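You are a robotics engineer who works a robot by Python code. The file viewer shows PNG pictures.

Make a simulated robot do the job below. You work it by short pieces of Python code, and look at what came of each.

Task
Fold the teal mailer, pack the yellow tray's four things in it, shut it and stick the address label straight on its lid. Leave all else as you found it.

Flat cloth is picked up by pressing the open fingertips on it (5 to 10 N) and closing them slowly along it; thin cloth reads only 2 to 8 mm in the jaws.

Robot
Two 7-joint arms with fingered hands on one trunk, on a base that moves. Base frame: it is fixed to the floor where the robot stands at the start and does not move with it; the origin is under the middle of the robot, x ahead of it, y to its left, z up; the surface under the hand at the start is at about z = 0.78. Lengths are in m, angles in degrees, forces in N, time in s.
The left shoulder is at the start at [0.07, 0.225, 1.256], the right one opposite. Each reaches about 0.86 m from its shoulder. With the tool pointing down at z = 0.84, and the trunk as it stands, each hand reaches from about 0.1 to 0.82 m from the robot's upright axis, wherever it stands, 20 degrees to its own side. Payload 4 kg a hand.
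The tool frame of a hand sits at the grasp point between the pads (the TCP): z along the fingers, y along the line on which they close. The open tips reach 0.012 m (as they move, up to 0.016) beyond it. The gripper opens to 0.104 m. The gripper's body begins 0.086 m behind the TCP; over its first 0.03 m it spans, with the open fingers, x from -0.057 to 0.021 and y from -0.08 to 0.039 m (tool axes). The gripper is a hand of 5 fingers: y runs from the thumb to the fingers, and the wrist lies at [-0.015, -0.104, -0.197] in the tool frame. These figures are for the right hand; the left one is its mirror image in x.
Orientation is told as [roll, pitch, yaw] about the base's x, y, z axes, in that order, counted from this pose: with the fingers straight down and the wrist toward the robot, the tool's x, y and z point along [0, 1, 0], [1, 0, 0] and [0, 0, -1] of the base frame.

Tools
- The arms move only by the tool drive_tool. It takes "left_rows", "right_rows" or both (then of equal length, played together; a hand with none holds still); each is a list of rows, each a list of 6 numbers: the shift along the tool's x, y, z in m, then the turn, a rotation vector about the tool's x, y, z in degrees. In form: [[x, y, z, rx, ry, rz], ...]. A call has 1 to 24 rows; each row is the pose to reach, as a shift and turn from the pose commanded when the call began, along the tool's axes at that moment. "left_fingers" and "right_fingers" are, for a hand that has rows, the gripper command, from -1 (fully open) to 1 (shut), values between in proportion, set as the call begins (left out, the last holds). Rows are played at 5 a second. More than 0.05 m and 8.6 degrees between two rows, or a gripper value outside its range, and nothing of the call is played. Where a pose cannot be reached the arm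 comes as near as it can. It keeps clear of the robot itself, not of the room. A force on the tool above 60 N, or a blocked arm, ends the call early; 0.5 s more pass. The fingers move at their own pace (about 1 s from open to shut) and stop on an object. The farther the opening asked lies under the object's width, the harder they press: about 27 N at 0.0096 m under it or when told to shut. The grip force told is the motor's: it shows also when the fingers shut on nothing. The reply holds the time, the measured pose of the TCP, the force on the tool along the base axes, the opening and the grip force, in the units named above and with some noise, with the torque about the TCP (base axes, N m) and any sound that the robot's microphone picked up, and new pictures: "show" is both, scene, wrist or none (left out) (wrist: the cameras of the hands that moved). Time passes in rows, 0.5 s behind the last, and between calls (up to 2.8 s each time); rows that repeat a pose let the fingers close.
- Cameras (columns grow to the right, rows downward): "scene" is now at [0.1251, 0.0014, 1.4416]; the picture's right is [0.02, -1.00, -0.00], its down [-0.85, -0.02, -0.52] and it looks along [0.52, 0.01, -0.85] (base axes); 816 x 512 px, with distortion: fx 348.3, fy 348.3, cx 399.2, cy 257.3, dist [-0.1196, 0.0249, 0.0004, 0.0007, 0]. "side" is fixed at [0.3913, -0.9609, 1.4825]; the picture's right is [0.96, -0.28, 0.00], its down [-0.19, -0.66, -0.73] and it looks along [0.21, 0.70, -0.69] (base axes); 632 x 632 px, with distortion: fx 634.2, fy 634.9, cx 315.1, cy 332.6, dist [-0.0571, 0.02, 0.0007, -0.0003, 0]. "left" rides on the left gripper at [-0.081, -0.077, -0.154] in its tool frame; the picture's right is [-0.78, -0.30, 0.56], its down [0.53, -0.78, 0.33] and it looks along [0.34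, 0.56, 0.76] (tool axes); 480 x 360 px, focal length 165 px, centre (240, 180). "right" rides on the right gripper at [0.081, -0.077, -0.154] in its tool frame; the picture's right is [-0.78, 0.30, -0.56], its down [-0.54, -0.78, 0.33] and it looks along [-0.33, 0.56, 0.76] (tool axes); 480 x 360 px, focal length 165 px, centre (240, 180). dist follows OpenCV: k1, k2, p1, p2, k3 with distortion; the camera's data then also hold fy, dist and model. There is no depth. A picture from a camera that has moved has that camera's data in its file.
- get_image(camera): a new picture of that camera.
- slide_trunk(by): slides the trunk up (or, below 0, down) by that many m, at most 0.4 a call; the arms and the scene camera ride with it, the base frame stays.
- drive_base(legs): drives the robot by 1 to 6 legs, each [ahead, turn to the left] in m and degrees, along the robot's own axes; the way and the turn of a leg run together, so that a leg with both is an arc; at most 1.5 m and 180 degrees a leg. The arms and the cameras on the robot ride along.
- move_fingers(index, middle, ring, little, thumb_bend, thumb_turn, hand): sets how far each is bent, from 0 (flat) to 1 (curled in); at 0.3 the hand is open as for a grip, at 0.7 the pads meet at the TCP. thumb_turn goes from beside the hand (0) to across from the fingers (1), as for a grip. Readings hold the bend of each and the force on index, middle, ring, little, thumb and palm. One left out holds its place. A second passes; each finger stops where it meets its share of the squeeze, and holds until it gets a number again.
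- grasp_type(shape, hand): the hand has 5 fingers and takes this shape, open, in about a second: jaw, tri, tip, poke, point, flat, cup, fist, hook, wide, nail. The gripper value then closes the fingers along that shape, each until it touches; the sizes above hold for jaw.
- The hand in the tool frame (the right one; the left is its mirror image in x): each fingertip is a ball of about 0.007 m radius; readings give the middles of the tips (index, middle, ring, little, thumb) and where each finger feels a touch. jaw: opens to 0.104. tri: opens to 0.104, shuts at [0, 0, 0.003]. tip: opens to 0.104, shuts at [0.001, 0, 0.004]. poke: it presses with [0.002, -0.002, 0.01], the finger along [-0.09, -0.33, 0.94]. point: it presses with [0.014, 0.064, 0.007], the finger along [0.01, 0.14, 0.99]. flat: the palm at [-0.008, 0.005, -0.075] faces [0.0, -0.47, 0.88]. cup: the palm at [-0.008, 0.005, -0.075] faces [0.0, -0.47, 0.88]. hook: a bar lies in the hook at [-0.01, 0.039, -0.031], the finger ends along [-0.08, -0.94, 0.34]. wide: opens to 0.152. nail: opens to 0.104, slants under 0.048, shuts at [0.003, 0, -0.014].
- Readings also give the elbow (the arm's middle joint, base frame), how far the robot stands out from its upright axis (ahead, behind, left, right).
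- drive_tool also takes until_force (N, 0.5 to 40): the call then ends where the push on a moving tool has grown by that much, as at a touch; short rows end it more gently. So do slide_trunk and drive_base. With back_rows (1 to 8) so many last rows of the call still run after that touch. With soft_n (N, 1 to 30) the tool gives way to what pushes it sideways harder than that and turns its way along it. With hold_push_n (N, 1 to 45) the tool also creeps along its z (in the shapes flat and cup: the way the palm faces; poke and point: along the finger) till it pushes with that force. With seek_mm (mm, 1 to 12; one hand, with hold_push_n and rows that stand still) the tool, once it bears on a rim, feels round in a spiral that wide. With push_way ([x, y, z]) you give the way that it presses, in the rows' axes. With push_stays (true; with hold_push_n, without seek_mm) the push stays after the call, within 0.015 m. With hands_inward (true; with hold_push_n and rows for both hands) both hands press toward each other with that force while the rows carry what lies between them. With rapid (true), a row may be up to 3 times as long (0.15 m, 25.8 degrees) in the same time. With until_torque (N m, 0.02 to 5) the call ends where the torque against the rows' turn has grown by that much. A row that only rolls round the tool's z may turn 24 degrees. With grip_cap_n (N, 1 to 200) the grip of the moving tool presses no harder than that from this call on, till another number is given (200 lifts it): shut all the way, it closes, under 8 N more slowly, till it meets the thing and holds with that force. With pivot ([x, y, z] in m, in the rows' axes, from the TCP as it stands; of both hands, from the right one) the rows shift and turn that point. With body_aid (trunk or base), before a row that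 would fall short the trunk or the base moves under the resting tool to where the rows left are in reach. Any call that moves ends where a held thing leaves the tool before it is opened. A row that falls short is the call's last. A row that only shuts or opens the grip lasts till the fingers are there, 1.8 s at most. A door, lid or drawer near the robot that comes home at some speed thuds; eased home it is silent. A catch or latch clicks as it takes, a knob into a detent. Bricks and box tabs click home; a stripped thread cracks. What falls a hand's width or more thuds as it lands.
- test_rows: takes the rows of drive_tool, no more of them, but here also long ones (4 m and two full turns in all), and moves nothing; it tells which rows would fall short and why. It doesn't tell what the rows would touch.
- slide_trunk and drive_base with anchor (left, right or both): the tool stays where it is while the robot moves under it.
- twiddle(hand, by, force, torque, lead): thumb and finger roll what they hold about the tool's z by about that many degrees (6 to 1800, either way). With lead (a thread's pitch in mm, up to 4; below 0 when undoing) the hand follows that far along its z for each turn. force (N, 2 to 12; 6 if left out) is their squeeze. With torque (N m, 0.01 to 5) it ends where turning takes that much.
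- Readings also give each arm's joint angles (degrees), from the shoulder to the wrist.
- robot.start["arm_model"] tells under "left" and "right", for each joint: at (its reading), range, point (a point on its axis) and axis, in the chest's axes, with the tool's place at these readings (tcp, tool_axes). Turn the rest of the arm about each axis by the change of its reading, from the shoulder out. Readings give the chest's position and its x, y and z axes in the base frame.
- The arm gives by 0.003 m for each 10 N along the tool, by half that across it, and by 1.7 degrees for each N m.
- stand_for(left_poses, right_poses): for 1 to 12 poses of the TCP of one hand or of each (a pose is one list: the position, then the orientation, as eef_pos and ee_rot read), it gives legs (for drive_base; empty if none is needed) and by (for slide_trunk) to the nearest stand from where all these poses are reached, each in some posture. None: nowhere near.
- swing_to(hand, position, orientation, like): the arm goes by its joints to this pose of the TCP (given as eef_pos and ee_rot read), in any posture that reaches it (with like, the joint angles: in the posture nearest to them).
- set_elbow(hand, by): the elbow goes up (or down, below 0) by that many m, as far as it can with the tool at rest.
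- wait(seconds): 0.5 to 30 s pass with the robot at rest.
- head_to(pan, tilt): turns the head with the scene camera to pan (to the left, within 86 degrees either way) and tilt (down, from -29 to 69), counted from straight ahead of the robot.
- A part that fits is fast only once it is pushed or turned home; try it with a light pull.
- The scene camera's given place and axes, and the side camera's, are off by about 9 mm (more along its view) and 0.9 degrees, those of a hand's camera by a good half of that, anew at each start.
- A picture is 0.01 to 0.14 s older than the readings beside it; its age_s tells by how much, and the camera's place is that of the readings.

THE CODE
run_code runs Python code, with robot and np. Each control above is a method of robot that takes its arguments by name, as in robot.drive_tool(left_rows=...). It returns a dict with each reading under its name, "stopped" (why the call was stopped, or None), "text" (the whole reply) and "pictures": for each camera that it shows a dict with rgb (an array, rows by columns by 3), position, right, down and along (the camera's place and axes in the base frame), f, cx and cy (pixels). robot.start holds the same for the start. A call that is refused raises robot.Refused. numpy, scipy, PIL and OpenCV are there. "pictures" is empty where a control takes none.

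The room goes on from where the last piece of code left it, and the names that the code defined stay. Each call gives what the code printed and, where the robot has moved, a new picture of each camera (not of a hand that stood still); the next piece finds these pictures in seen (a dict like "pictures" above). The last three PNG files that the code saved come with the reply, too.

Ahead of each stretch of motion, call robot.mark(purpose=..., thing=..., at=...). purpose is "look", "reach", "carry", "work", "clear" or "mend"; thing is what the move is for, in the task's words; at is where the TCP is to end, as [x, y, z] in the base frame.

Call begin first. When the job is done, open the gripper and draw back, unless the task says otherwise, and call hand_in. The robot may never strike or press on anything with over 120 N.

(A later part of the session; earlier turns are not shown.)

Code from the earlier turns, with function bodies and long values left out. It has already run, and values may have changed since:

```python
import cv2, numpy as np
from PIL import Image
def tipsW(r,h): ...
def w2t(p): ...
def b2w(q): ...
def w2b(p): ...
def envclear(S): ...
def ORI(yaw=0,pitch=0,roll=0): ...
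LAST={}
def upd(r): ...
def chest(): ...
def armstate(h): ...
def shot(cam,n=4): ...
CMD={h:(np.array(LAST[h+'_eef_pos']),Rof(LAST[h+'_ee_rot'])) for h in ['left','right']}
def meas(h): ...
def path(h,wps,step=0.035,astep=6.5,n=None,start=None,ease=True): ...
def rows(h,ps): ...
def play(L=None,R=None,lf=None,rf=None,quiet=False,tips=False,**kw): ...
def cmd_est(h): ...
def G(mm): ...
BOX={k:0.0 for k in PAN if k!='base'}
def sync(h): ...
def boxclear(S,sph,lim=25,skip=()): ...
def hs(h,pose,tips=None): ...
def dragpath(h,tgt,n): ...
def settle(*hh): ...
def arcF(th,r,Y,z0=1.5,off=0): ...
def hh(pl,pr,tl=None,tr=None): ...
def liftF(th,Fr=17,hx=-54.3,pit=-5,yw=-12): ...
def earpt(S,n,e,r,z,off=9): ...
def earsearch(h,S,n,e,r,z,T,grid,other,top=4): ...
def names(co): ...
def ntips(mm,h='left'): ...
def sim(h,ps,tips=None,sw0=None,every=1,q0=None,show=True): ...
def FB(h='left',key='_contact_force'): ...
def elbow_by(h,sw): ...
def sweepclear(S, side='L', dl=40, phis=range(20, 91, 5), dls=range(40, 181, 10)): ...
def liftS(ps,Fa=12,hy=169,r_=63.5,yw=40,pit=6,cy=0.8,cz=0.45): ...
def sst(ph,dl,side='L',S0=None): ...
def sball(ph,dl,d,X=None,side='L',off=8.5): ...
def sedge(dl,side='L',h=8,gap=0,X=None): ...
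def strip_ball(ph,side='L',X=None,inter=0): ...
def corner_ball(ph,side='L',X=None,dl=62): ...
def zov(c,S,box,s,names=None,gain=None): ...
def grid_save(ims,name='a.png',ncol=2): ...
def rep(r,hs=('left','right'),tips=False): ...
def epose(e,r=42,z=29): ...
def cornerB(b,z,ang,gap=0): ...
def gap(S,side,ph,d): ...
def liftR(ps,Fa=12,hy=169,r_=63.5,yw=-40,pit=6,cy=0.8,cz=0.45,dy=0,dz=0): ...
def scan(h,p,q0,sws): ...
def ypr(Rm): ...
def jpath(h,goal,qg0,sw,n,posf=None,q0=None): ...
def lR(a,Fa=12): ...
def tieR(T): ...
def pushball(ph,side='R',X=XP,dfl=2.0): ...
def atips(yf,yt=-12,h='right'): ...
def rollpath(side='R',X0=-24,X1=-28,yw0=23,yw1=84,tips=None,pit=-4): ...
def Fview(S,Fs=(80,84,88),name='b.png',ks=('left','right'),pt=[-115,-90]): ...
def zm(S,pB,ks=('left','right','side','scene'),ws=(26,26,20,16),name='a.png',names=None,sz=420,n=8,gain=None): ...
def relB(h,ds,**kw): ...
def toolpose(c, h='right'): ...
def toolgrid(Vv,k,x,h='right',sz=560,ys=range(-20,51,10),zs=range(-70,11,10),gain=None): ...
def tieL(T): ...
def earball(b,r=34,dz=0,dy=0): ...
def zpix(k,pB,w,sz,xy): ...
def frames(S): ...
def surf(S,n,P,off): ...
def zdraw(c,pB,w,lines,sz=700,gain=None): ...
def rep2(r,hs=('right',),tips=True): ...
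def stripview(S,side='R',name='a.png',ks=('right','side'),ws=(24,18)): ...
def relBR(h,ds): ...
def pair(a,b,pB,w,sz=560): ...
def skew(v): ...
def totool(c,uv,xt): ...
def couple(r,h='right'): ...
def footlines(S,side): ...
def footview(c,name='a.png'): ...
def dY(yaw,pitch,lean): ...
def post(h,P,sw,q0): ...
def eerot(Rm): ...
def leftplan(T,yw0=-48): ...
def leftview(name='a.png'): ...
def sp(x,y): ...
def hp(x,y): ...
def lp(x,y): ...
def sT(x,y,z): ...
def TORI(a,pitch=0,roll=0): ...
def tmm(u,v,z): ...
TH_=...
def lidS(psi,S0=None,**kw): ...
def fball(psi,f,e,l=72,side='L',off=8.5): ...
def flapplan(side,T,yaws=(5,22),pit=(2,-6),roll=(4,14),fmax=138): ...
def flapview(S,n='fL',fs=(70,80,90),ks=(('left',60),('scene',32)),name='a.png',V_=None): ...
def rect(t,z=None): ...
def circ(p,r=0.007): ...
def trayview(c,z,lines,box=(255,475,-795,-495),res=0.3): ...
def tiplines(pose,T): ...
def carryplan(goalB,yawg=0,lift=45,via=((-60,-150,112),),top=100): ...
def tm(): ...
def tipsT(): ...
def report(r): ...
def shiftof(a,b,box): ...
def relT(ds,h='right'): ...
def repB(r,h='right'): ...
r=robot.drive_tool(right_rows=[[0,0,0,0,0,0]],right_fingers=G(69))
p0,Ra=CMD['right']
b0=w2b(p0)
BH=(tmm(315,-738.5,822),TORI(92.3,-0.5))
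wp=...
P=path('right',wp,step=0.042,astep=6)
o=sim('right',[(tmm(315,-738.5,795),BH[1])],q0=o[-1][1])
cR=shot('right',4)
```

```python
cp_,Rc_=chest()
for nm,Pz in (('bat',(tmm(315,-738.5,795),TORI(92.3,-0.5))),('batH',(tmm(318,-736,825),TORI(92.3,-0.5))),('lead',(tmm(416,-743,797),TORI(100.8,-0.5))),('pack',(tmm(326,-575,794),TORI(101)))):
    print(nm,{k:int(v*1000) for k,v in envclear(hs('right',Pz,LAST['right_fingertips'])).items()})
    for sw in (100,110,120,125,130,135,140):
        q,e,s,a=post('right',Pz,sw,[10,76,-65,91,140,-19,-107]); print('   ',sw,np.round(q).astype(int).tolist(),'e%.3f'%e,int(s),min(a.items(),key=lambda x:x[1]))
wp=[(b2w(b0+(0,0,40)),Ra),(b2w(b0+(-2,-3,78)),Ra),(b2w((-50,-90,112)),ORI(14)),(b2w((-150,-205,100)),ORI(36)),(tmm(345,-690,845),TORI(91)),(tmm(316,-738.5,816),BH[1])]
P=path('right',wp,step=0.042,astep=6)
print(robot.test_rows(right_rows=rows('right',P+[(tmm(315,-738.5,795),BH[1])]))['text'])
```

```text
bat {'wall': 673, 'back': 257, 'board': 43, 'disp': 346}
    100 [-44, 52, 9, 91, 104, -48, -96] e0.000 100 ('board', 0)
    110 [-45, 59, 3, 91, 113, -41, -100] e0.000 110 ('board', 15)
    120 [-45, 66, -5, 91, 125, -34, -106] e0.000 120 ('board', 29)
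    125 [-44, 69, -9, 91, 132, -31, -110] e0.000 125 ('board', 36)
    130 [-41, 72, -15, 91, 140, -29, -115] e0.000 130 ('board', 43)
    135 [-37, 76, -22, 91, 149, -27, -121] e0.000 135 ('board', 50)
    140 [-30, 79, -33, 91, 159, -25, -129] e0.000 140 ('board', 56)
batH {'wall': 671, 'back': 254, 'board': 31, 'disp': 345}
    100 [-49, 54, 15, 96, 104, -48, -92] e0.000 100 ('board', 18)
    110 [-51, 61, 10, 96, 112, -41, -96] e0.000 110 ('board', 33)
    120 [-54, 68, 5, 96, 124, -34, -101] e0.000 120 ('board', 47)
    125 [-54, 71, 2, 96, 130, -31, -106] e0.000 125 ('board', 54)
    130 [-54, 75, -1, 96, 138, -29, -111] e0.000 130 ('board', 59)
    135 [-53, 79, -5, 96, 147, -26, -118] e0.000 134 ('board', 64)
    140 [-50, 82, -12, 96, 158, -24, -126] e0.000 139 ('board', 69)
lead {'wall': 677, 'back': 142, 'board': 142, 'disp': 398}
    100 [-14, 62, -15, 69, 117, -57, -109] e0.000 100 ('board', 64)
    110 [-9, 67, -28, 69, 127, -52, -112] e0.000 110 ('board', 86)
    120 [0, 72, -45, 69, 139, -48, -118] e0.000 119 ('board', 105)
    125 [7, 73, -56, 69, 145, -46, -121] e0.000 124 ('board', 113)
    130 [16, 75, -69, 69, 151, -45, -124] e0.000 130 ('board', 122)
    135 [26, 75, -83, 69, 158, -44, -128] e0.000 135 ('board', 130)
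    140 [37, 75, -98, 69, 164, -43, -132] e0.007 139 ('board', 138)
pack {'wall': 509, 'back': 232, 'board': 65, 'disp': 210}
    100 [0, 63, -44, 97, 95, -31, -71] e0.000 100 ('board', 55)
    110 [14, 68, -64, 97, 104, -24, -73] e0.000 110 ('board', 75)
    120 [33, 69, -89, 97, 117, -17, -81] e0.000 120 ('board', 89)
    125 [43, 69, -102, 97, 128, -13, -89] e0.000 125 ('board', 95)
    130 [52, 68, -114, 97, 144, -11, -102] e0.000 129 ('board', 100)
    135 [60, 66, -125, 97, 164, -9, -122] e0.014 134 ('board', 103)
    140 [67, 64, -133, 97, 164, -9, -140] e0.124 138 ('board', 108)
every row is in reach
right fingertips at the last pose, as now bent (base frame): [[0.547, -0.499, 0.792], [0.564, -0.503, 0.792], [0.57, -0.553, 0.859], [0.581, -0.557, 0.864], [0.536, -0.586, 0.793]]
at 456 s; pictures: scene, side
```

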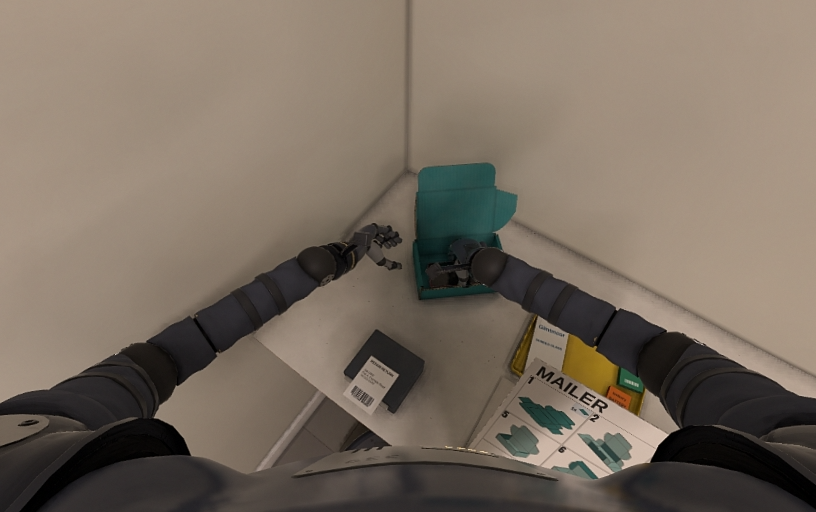

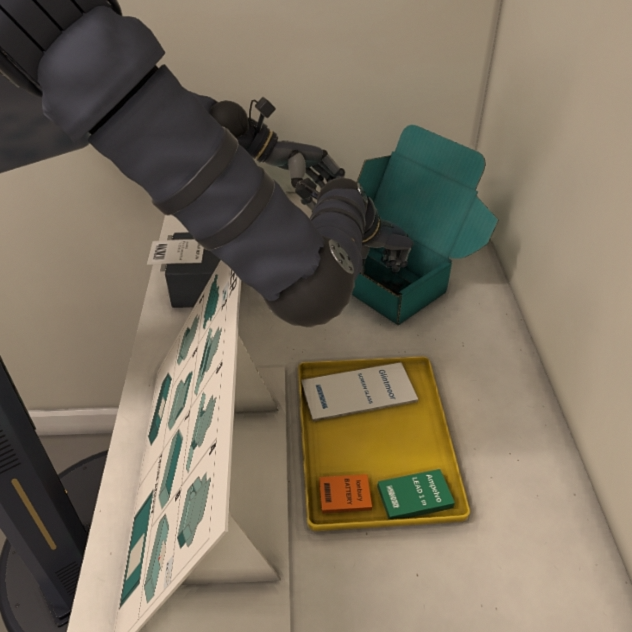

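```python
wp=[(b2w(b0+(0,0,40)),Ra),(b2w(b0+(-2,-3,78)),Ra),(b2w((-50,-90,110)),ORI(14)),(b2w((-150,-205,96)),ORI(36)),(tmm(358,-670,848),TORI(90)),(tmm(334,-722,826),BH[1])]
P=path('right',wp,step=0.04,astep=6)
o=sim('right',P,every=2)
robot.mark(purpose='reach',thing='battery in the yellow tray',at=list(map(float,tmm(318,-739,795))))
r=play(R=P); report(r)
cR=shot('right',10)
L_=[(rect(TH_[k]),(255,0,0)) for k in ('bat','lead','pack')]
Image.fromarray(trayview(cR,792,L_)).save('a.png')
```

```text
0 [-6. -0. 42.] e0.000 q [31, 28, -63, 85, 11, -54, 55] sw58 arm ('board', 38) hand ('board', 139)
   2 [-8. -4. 95.] e0.000 q [34, 32, -62, 95, 15, -61, 53] sw59 arm ('board', 60) hand ('board', 137)
   4 [-37. -63. 109.] e0.000 q [34, 46, -62, 101, 27, -51, 42] sw71 arm ('board', 94) hand ('board', 130)
   6 [ -76. -132.  108.] e0.000 q [34, 60, -66, 103, 43, -36, 24] sw87 arm ('board', 129) hand ('board', 97)
   8 [-132. -190.   99.] e0.000 q [37, 72, -76, 102, 72, -22, -10] sw104 arm ('board', 146) hand ('board', 98)
   10 [-192. -225.   88.] e0.000 q [32, 79, -78, 101, 108, -17, -54] sw116 arm ('board', 139) hand ('board', 84)
   12 [-258. -242.   74.] e0.000 q [19, 84, -72, 101, 137, -17, -91] sw127 arm ('board', 116) hand ('board', 57)
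   14 [-308. -262.   57.] e0.000 q [7, 86, -69, 98, 161, -20, -122] sw138 arm ('board', 97) hand ('board', 46)
   15 [-330. -273.   46.] e0.004 q [-17, 85, -46, 95, 164, -23, -129] sw141 arm ('board', 86) hand ('board', 44)
t 459.9 stopped None
  right B [-331.8 -272.3   48. ] rot [0.0, -0.3, 77.9] FB [-0.49 -0.32  1.8 ] w 0.0696 ff [0.1, 0.1, 0.0, 0.1, 0.0, 0.0] q [-17.1, 85.7, -46.3, 95.8, 165.1, -22.9, -128.8] sw 142 ('board', 85)
t 459.9 stop None  
  TCP [ 332.2 -722.6  828. ] rot [0.0, -0.3, 77.9] F [-0.3, -0.5, 1.8] M [0.01, 0.0, -0.04] w 0.0696 grip 0.1 ff [0.1, 0.1, 0.0, 0.1, 0.0, 0.0] 
  tips [[322.7, -681.4, 824.3], [339.5, -679.8, 825.0], [334.0, -765.5, 824.6]] 
  tool tips [[7.9, 41.5, 3.9], [-9.0, 42.4, 3.2], [0.0, -43.0, 3.2]] 
  touch []
at 460 s; pictures: scene, right, side, a.png
```

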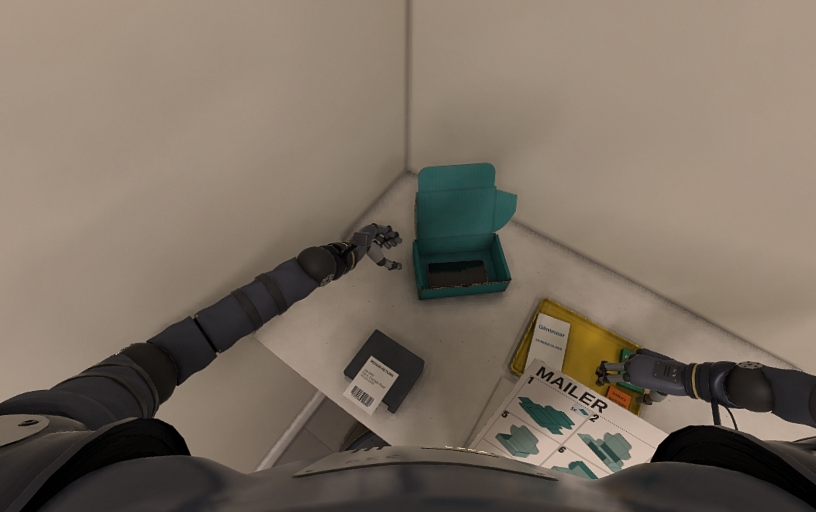

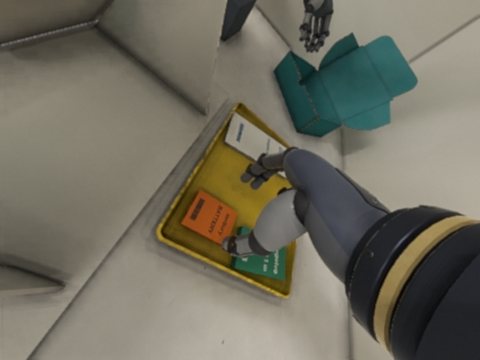

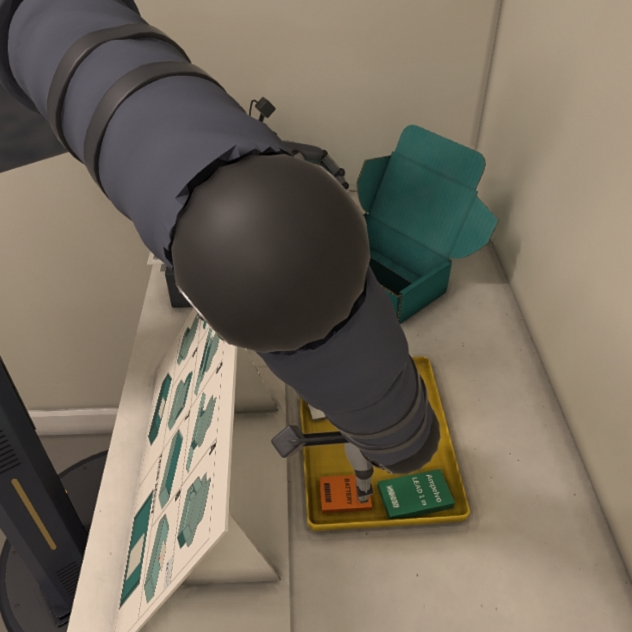

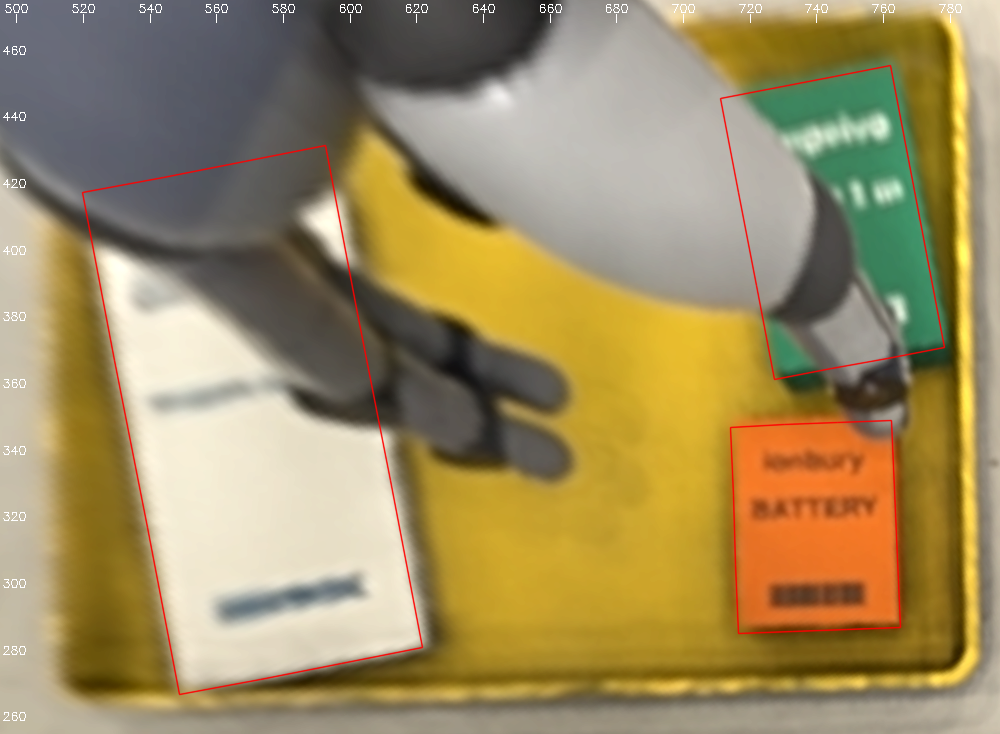

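```python
sync('right')
Rg=TORI(92.0,-0.5)
P=path('right',[(tmm(321,-734,816),Rg),(tmm(319,-736,806),Rg)],step=0.009)
o=sim('right',P)
r=play(R=P,rf=G(56),grip_cap_n=15,quiet=True); report(r); print(LAST['right_joint angles'],armstate('right'))
cR=shot('right',10)
L_=[(rect(TH_[k]),(255,0,0)) for k in ('bat','lead')]+[(circ(np.r_[p[:2],0.792],0.0075),(0,255,255)) for p in tipsW(LAST,'right')[[0,1,4]]]
Image.fromarray(trayview(cR,792,L_,box=(255,475,-800,-660),res=0.22)).save('a.png')
```

```text
0 [-337. -273.   46.] e0.000 q [-28, 85, -35, 96, 164, -23, -129] sw141 arm ('board', 81) hand ('board', 39)
   1 [-343. -273.   42.] e0.000 q [-32, 84, -31, 95, 164, -23, -130] sw142 arm ('board', 75) hand ('board', 37)
   2 [-347. -274.   37.] e0.000 q [-33, 83, -31, 95, 164, -24, -131] sw142 arm ('board', 71) hand ('board', 37)
   3 [-350. -274.   31.] e0.000 q [-32, 82, -31, 94, 163, -24, -130] sw141 arm ('board', 67) hand ('board', 38)
   4 [-351. -274.   26.] e0.000 q [-31, 81, -32, 93, 161, -24, -129] sw140 arm ('board', 64) hand ('board', 41)
t 461.3 stop None  
  TCP [ 320.3 -736.7  804.4] rot [0.1, -0.3, 77.9] F [-0.2, -0.1, -0.4] M [0.01, 0.01, 0.0] w 0.055 grip 0.1 ff [0.0, 0.0, 0.1, 0.1, 0.1, 0.0] 
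  tips [[311.6, -702.5, 801.2], [327.6, -701.8, 800.5], [321.3, -773.0, 801.3]] 
  tool tips [[7.3, 34.5, 3.4], [-8.7, 34.6, 4.1], [0.4, -36.3, 2.9]] 
  touch []
[-33.2, 79.6, -28.8, 92.2, 156.1, -25.0, -125.5] (np.float64(138.71126780651892), {'wall': 586, 'back': 254, 'board': 63, 'disp': 488})
at 461 s; pictures: scene, right, side, a.png
```

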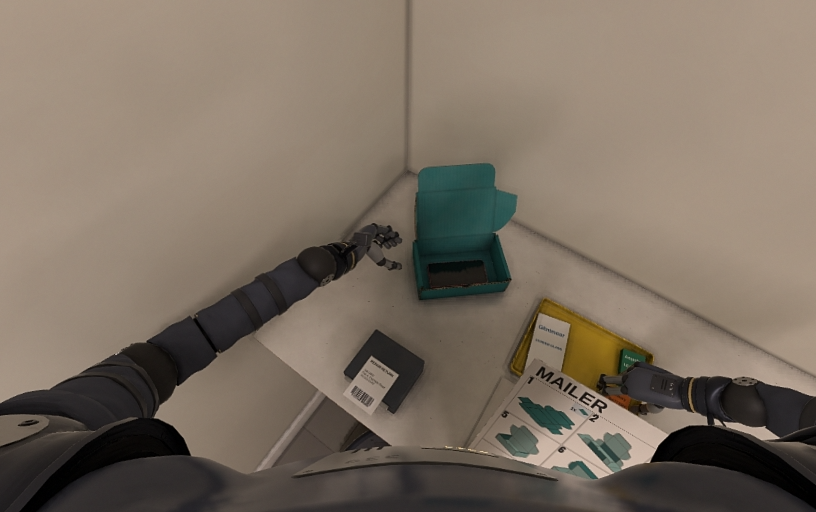

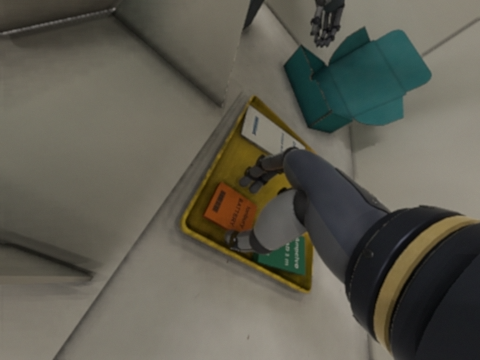

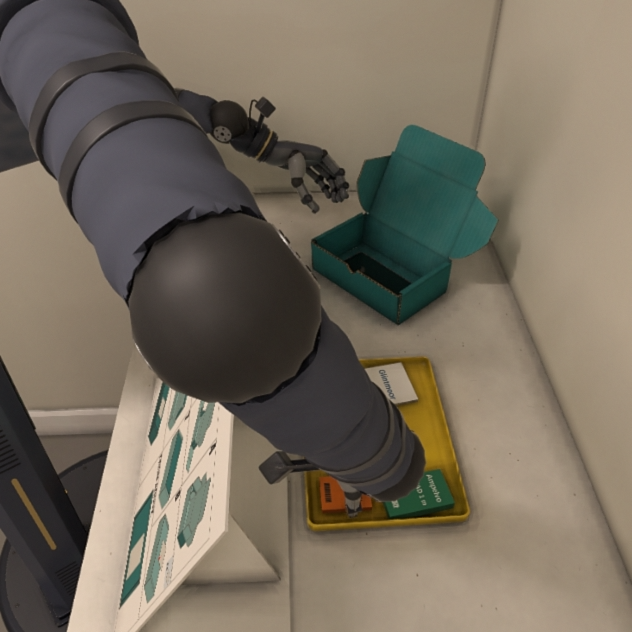

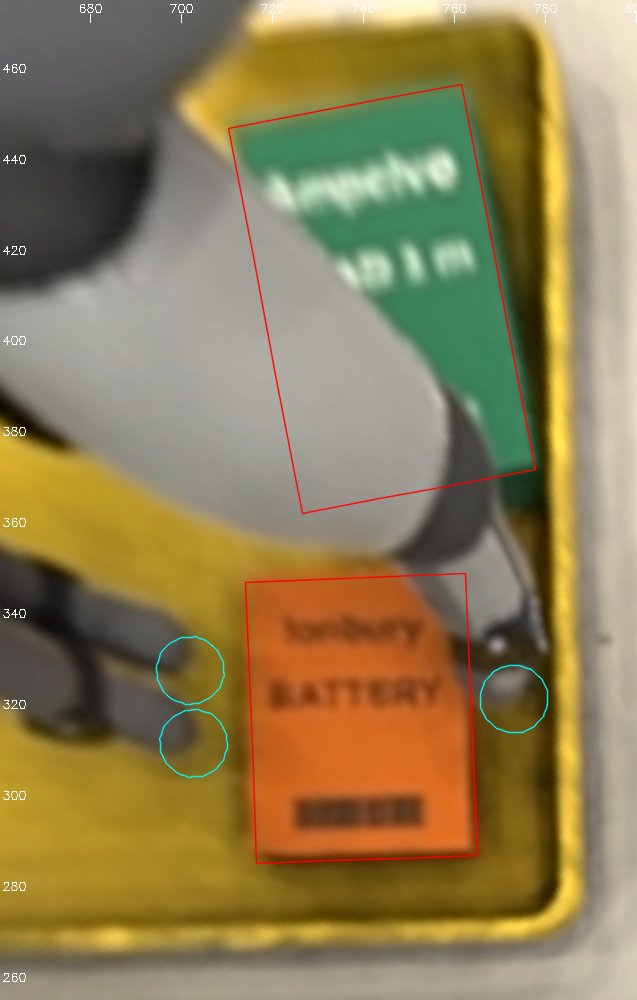

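```python
r=robot.drive_tool(right_rows=relT([(-1.0,0.2,-3),(-2,0.3,-6),(-2,0.3,-9),(-2,0.3,-12),(-2,0.3,-15)]),until_force=6.0); report(r)
if tm()[2]<798:
    r=robot.drive_tool(right_rows=[[0,0,0.001,0,0,0],[0,0,0.002,0,0,0]],hold_push_n=9); report(r)
    r=robot.drive_tool(right_rows=[[0,0,0,0,0,0]]*3,right_fingers=1.0,grip_cap_n=13,hold_push_n=9); report(r)
cR=shot('right',10)
L_=[(rect(TH_[k]),(255,0,0)) for k in ('bat','lead')]+[(circ(np.r_[p[:2],0.792],0.0075),(0,255,255)) for p in tipsW(LAST,'right')[[0,1,4]]]
Image.fromarray(trayview(cR,792,L_,box=(255,475,-800,-660),res=0.22)).save('a.png')
```

```text
t 462.7 stop stopped in row 5 (right hand): the force on the tool changed by as much as was asked; the commanded pose now lies on the row's line, as far along as the tool got  
  TCP [ 317.9 -735.8  796.5] rot [0.0, -0.3, 77.9] F [0.0, -0.5, 0.0] M [0.0, 0.01, -0.01] w 0.0556 grip 0.0 ff [0.0, 0.1, 0.0, 0.1, 0.1, 0.0] 
  tips [[309.2, -701.6, 793.3], [325.2, -700.8, 792.6], [318.9, -772.0, 793.4]] 
  tool tips [[7.3, 34.5, 3.4], [-8.7, 34.6, 4.1], [0.4, -36.3, 2.9]] 
  touch []
t 463.6 stop None  
  TCP [ 316.7 -734.   796.2] rot [0.0, -0.2, 77.9] F [-0.3, -0.8, 10.7] M [-0.21, 0.09, -0.01] w 0.0558 grip 0.0 ff [2.2, 1.5, 0.0, 0.0, 7.9, 0.0] 
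  tips [[307.2, -700.4, 792.2], [324.0, -699.1, 792.2], [317.6, -771.2, 793.0]] 
  tool tips [[8.1, 33.9, 4.1], [-8.7, 34.6, 4.1], [0.6, -37.2, 3.1]] 
  touch [[12.7, 35.8, 11.5], [-12.4, 34.3, 12.1], None, None, [4.0, -40.7, 11.0]]
t 464.7 stop None  
  TCP [ 316.9 -733.4  796.4] rot [0.1, -0.4, 77.8] F [-0.1, 2.0, 7.8] M [0.05, 0.07, -0.01] w 0.046 grip 0.0 ff [5.5, 0.1, 0.0, 0.1, 3.2, 0.0] 
  tips [[306.4, -706.6, 792.0], [325.3, -707.2, 792.7], [319.3, -769.5, 793.4]] 
  tool tips [[9.4, 27.2, 4.6], [-9.5, 25.9, 3.9], [-1.1, -36.1, 2.7]] 
  touch [[11.9, 28.6, 11.9], None, None, None, [4.3, -39.5, 11.4]]
at 465 s; pictures: scene, right, side, a.png
```

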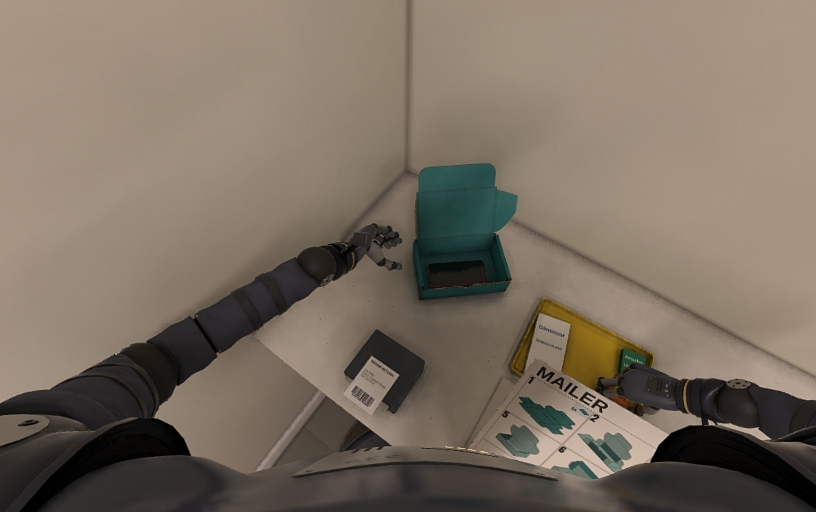

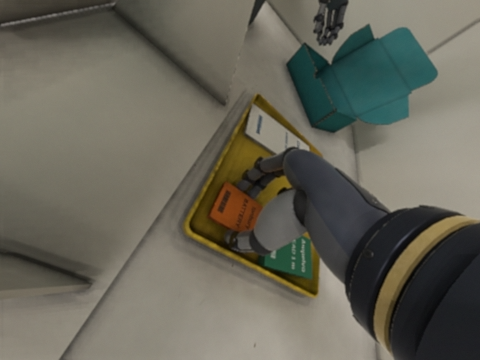

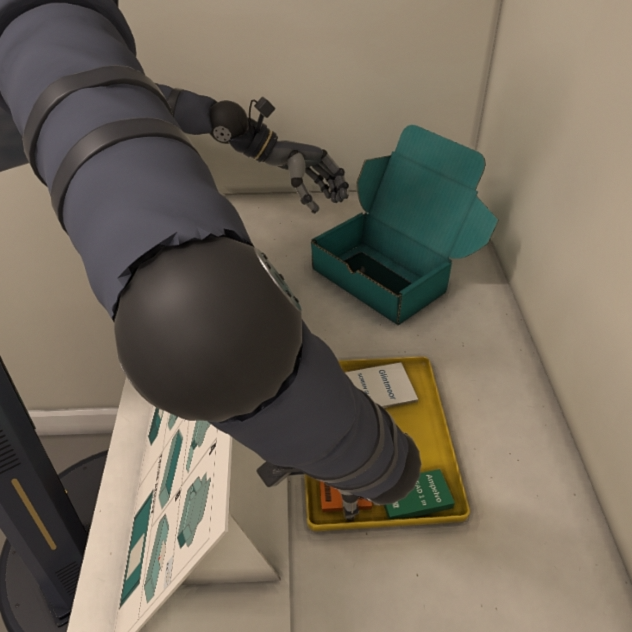

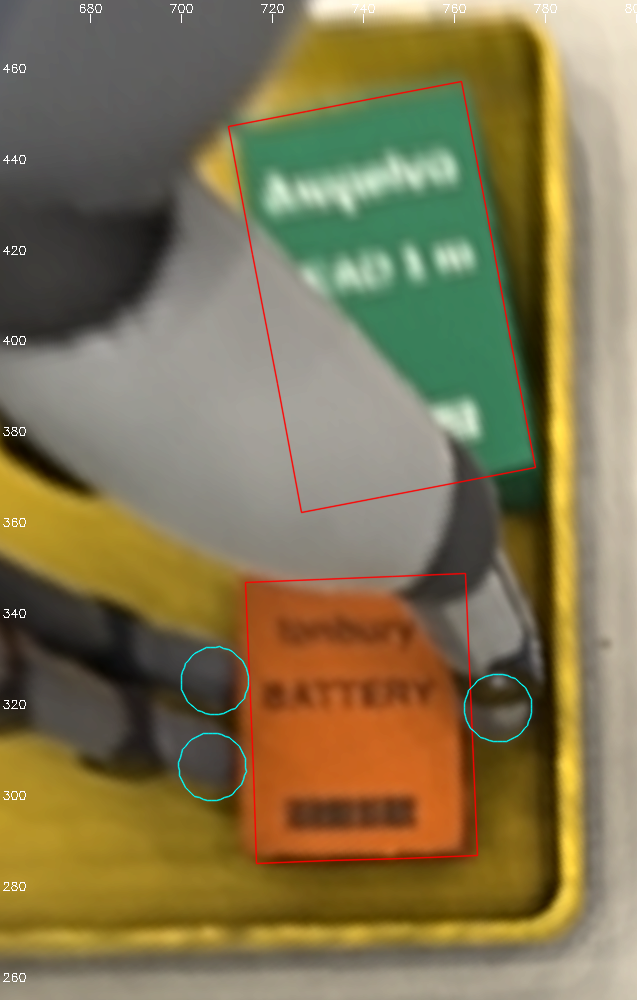

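```python
print(LAST['right_joint angles'],armstate('right'))
r=robot.wait(seconds=0.5); report(r); print(LAST['right_joint angles'],armstate('right'))
```

```text
[-33.2, 76.6, -27.1, 90.8, 150.3, -25.9, -121.8] (np.float64(135.67225412751532), {'wall': 584, 'back': 255, 'board': 54, 'disp': 482})
t 465.2 stop None  
  TCP [ 317.2 -733.1  795.1] rot [0.2, -0.5, 77.7] F [-0.1, 0.9, 8.0] M [-0.19, 0.08, -0.06] w 0.0454 grip 12.2 ff [3.0, 0.0, 0.0, 0.0, 9.1, 0.0] 
  tips [[307.6, -708.2, 791.4], [324.8, -704.9, 791.3], [319.6, -769.1, 792.1]] 
  tool tips [[8.6, 25.2, 4.0], [-8.7, 27.8, 4.0], [-1.1, -36.1, 2.7]] 
  touch [[9.6, 22.2, 7.6], None, None, None, [2.6, -37.8, 10.2]]
[-33.2, 76.5, -27.0, 90.7, 150.4, -26.1, -121.9] (np.float64(135.53617325547123), {'wall': 584, 'back': 255, 'board': 54, 'disp': 482})
at 465 s; pictures: scene, side
```

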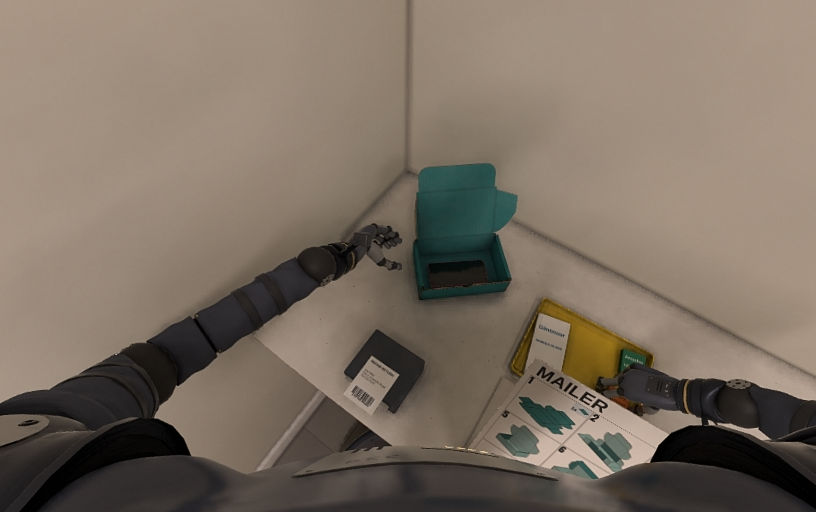

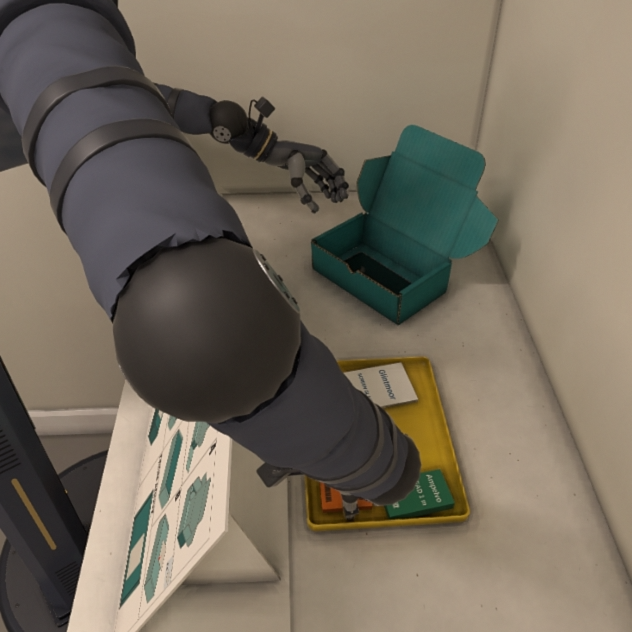

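```python
r=robot.drive_tool(right_rows=[[0,0,-0.001,0,0,0]]*2,right_fingers=1.0,grip_cap_n=14); report(r)
```

```text
t 466.1 stop None  
  TCP [ 317.7 -735.5  796.7] rot [0.1, -0.3, 77.8] F [0.4, -0.5, 6.9] M [-0.17, 0.08, 0.01] w 0.0411 grip 13.7 ff [9.2, 4.8, 0.0, 0.0, 17.2, 0.0] 
  tips [[307.8, -712.3, 793.3], [324.8, -709.4, 794.3], [318.5, -768.1, 794.2]] 
  tool tips [[9.0, 23.5, 3.5], [-8.1, 25.8, 2.5], [0.4, -32.6, 2.3]] 
  touch [[9.8, 21.5, 5.3], [-8.1, 20.4, 3.2], None, None, [0.9, -31.1, 4.5]]
at 466 s; pictures: scene, right, side
```

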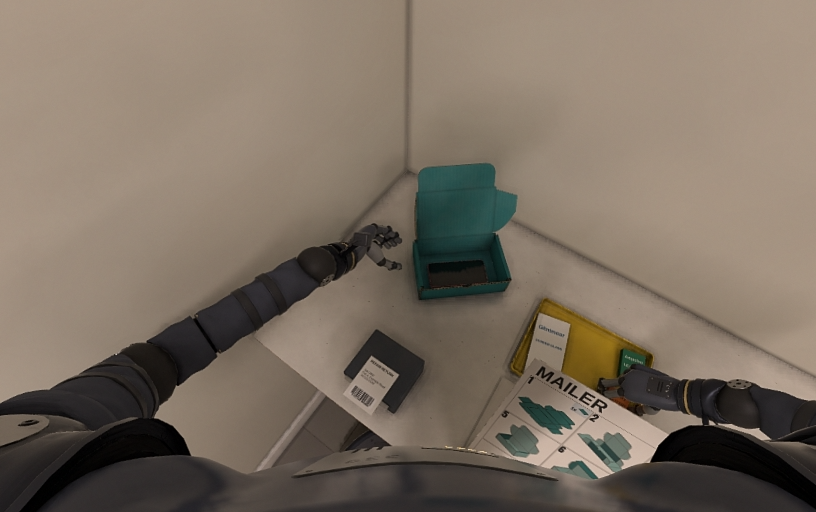

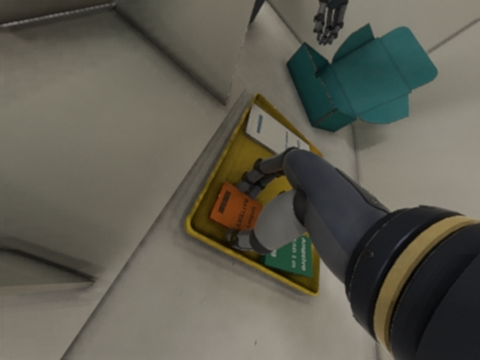

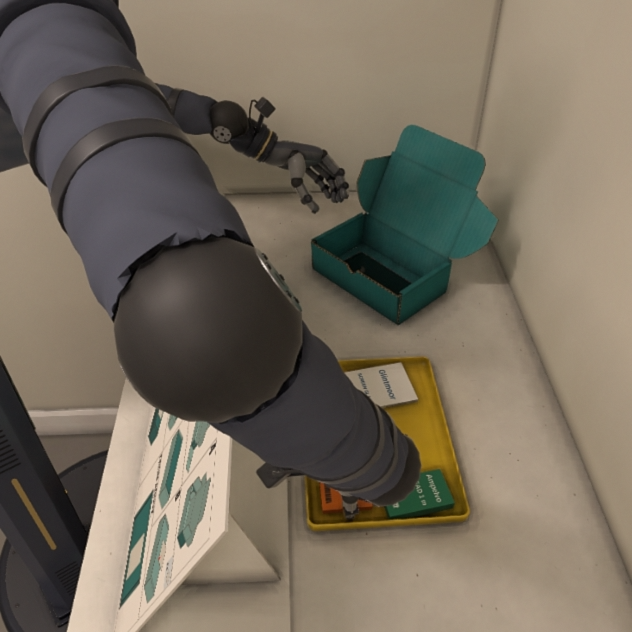

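```python
TH_['lead'].update(c=(403.3,-747.8),a=10.5)
CMD['right']=cmd_est('right'); CMD['right']=(np.array(LAST['right_eef_pos'])-[0,0,0.004],CMD['right'][1]); p0,Ra=CMD['right']
Rl=TORI(100.5,-0.5)
P=[(p0+[0,0,z],Ra) for z in (0.004,0.010,0.019)]
P+=path('right',[(tmm(326,-736,819),TORI(93,-0.5)),(tmm(392,-745,820),TORI(99.5,-0.5)),(tmm(402.8,-746.5,816),Rl),(tmm(402.8,-746.5,812),Rl)],step=0.02,start=P[-1])
o=sim('right',P,every=2)
robot.mark(purpose='carry',thing='battery',at=list(map(float,P[-1][0])))
r=play(R=P,quiet=True); report(r); print(LAST['right_joint angles'],armstate('right'))
cR=shot('right',10)
L_=[(rect(TH_['lead']),(255,0,0)),(rect(dict(TH_['bat'],c=(403.3,-748.5),a=10.5,top=806.5)),(0,0,255))]
Image.fromarray(trayview(cR,797.5,L_,box=(300,480,-800,-680),res=0.2)).save('a.png')
```

```text
0 [-351. -273.   17.] e0.000 q [-34, 77, -26, 91, 151, -26, -122] sw136 arm ('board', 55) hand ('board', 44)
   2 [-351. -273.   32.] e0.000 q [-39, 80, -23, 94, 156, -25, -125] sw138 arm ('board', 63) hand ('board', 37)
   4 [-334. -290.   40.] e0.000 q [-33, 81, -25, 91, 151, -30, -121] sw135 arm ('board', 85) hand ('board', 57)
   6 [-309. -318.   40.] e0.000 q [-22, 77, -29, 82, 141, -40, -116] sw125 arm ('board', 103) hand ('board', 94)
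   8 [-293. -336.   32.] e0.000 q [-13, 73, -31, 75, 135, -47, -114] sw118 arm ('board', 102) hand ('board', 122)
t 468.4 stop None  
  TCP [ 403.1 -746.6  814. ] rot [0.1, -0.4, 85.9] F [0.7, 0.1, -1.1] M [0.0, 0.0, 0.02] w 0.0403 grip 13.5 ff [7.9, 5.2, 0.0, 0.1, 13.2, 0.0] 
  tips [[389.4, -723.4, 809.9], [407.0, -720.4, 811.2], [408.6, -778.7, 811.5]] 
  tool tips [[9.4, 25.3, 4.3], [-8.5, 25.1, 3.0], [0.4, -32.6, 2.3]] 
  touch [[9.2, 19.4, 4.5], [-9.5, 20.5, 2.5], None, None, [-0.1, -28.2, 3.2]]
[-17.0, 70.2, -23.0, 74.9, 128.9, -49.5, -111.2] (np.float64(113.47122111886637), {'wall': 585, 'back': 156, 'board': 93, 'disp': 499})
at 468 s; pictures: scene, right, side, a.png
```

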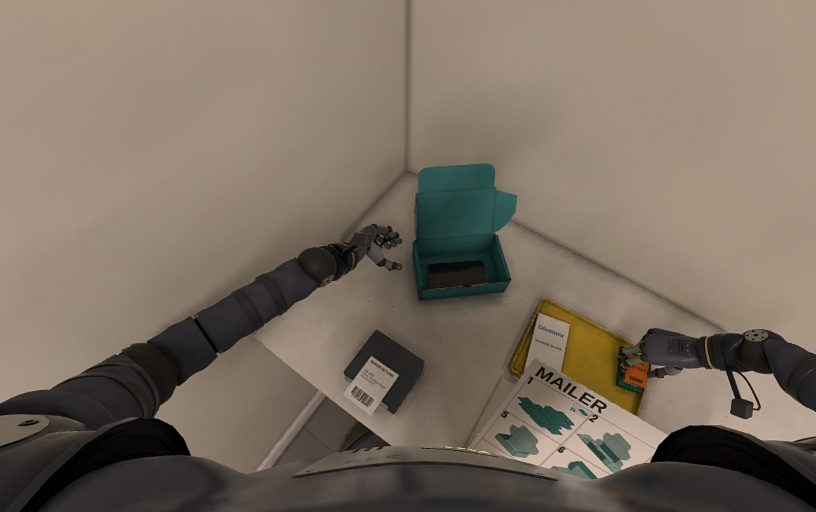

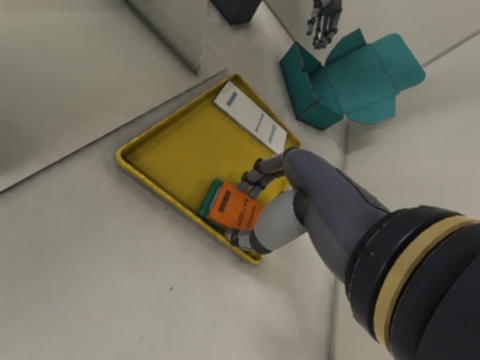

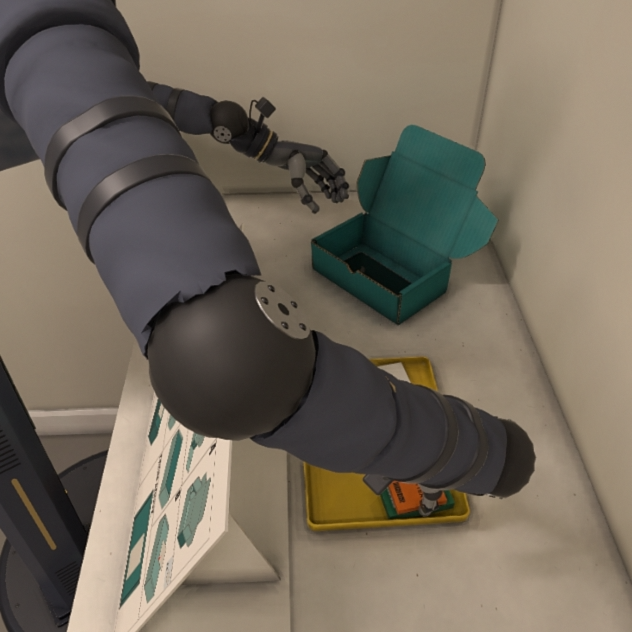

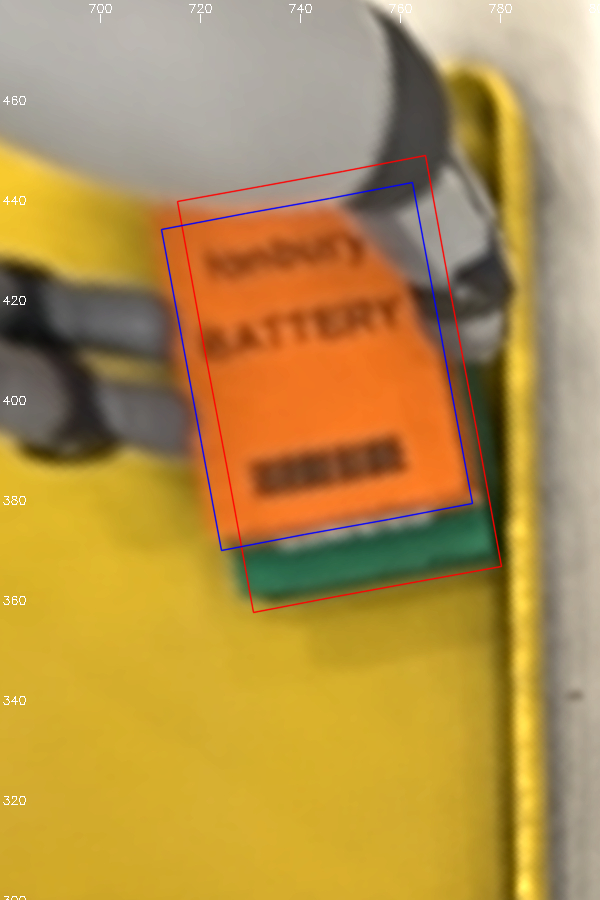

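```python
r=robot.drive_tool(right_rows=relT([(0.5,0,-1.5),(1,0,-3),(1,0,-4.5),(1,0,-6)]),until_force=1.8); report(r)
r=robot.drive_tool(right_rows=[[0,0,0,0,0,0]],right_fingers=G(59)); report(r)
cR=shot('right',10)
L_=[(rect(TH_['lead']),(255,0,0)),(rect(dict(TH_['bat'],c=(403.3,-748.5),a=10.5,top=806.5)),(0,0,255))]+[(circ(np.r_[p[:2],0.7975],0.0075),(0,255,255)) for p in tipsW(LAST,'right')[[0,1,4]]]
Image.fromarray(trayview(cR,797.5,L_,box=(300,480,-800,-680),res=0.2)).save('a.png')
```

```text
t 469.8 stop stopped in row 4 (right hand): the force on the tool changed by as much as was asked; the commanded pose now lies on the row's line, as far along as the tool got  
  TCP [ 403.7 -745.5  808.5] rot [0.0, -0.4, 85.9] F [-0.8, -0.6, 0.2] M [0.03, -0.01, -0.02] w 0.0404 grip 14.4 ff [8.9, 5.4, 0.0, 0.0, 13.4, 0.0] 
  tips [[390.7, -723.8, 804.6], [407.6, -719.3, 805.7], [409.1, -777.7, 806.0]] 
  tool tips [[8.9, 23.7, 4.1], [-8.5, 25.1, 3.0], [0.4, -32.6, 2.3]] 
  touch [[10.0, 21.2, 5.8], [-9.4, 19.9, 2.9], None, None, [0.0, -28.2, 3.2]]
t 471.1 stop None  
  TCP [ 403.8 -745.6  808.2] rot [0.0, -0.4, 85.9] F [0.4, -0.9, -0.4] M [0.02, 0.01, 0.0] w 0.0588 grip 0.1 ff [0.1, 0.0, 0.0, 0.0, 0.0, 0.1] 
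  tips [[388.9, -712.2, 803.9], [406.4, -708.5, 804.9], [410.6, -783.3, 805.1]] 
  tool tips [[8.7, 35.5, 4.5], [-9.2, 36.0, 3.6], [0.1, -38.3, 2.8]] 
  touch []
at 471 s; pictures: scene, right, side, a.png
```

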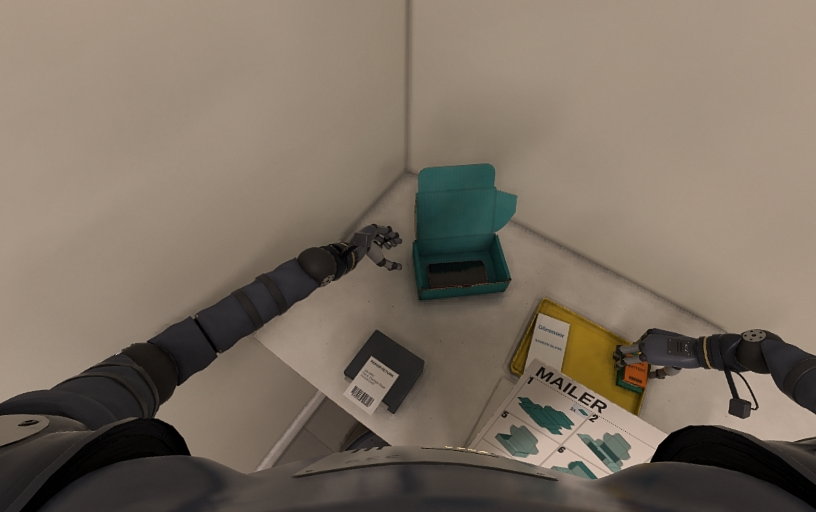

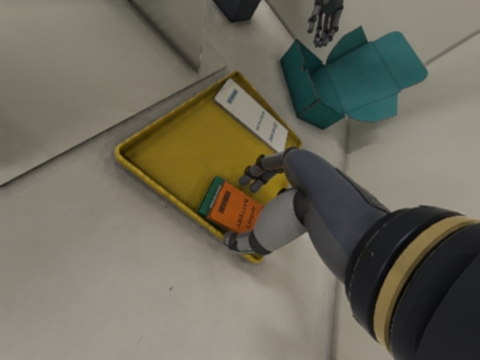

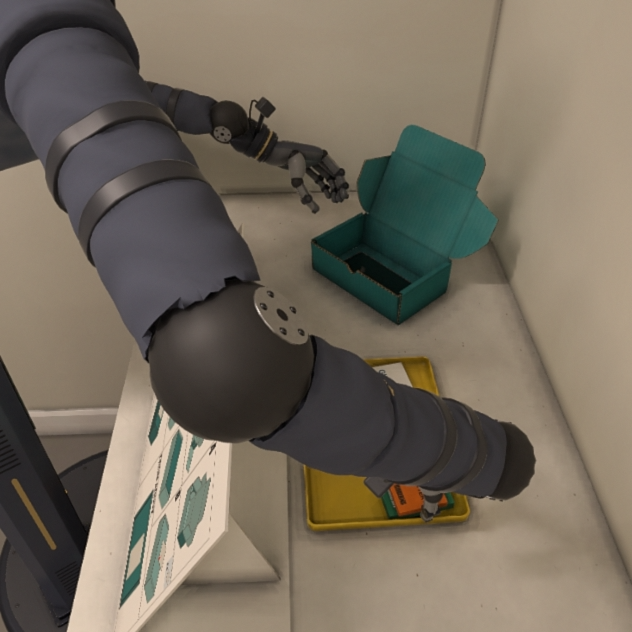

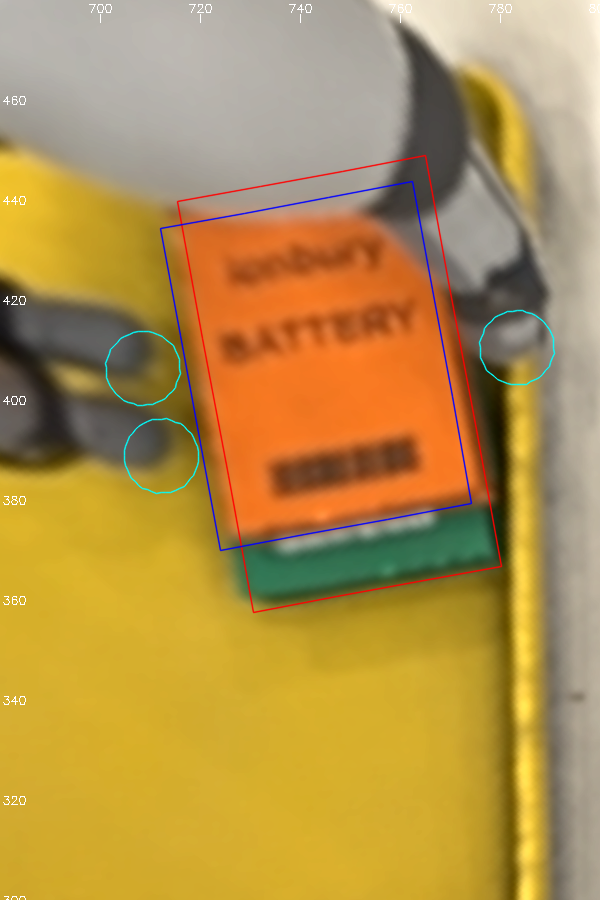

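```python
robot.mark(purpose='reach',thing='lead in the yellow tray',at=list(map(float,tmm(402,-733,797))))
r=robot.drive_tool(right_rows=relT([(0,0.3*i,-1.2*i) for i in range(1,6)]),until_force=1.8); report(r)
if r.get('right_touch') and r['right_touch'][4] is not None:
    p,Rm=meas('right'); print(np.round(w2t(p+Rm@np.array(r['right_touch'][4]))*1000,1))
```

```text
t 472.8 stop stopped in row 5 (right hand): the force on the tool changed by as much as was asked; the commanded pose now lies on the row's line, as far along as the tool got  
  TCP [ 403.3 -745.8  806. ] rot [0.0, -0.2, 85.9] F [0.0, 0.6, 1.6] M [-0.05, 0.0, 0.01] w 0.0588 grip 0.0 ff [0.0, 0.0, 0.0, 0.0, 1.3, 0.1] 
  tips [[388.3, -712.5, 801.6], [405.9, -708.8, 802.5], [410.0, -783.5, 803.1]] 
  tool tips [[8.7, 35.5, 4.5], [-9.2, 36.0, 3.6], [0.1, -38.3, 2.8]] 
  touch [None, None, None, None, [-0.2, -37.3, 9.8]]
[ 410.1 -782.5  796.1]
at 473 s; pictures: scene, side
```

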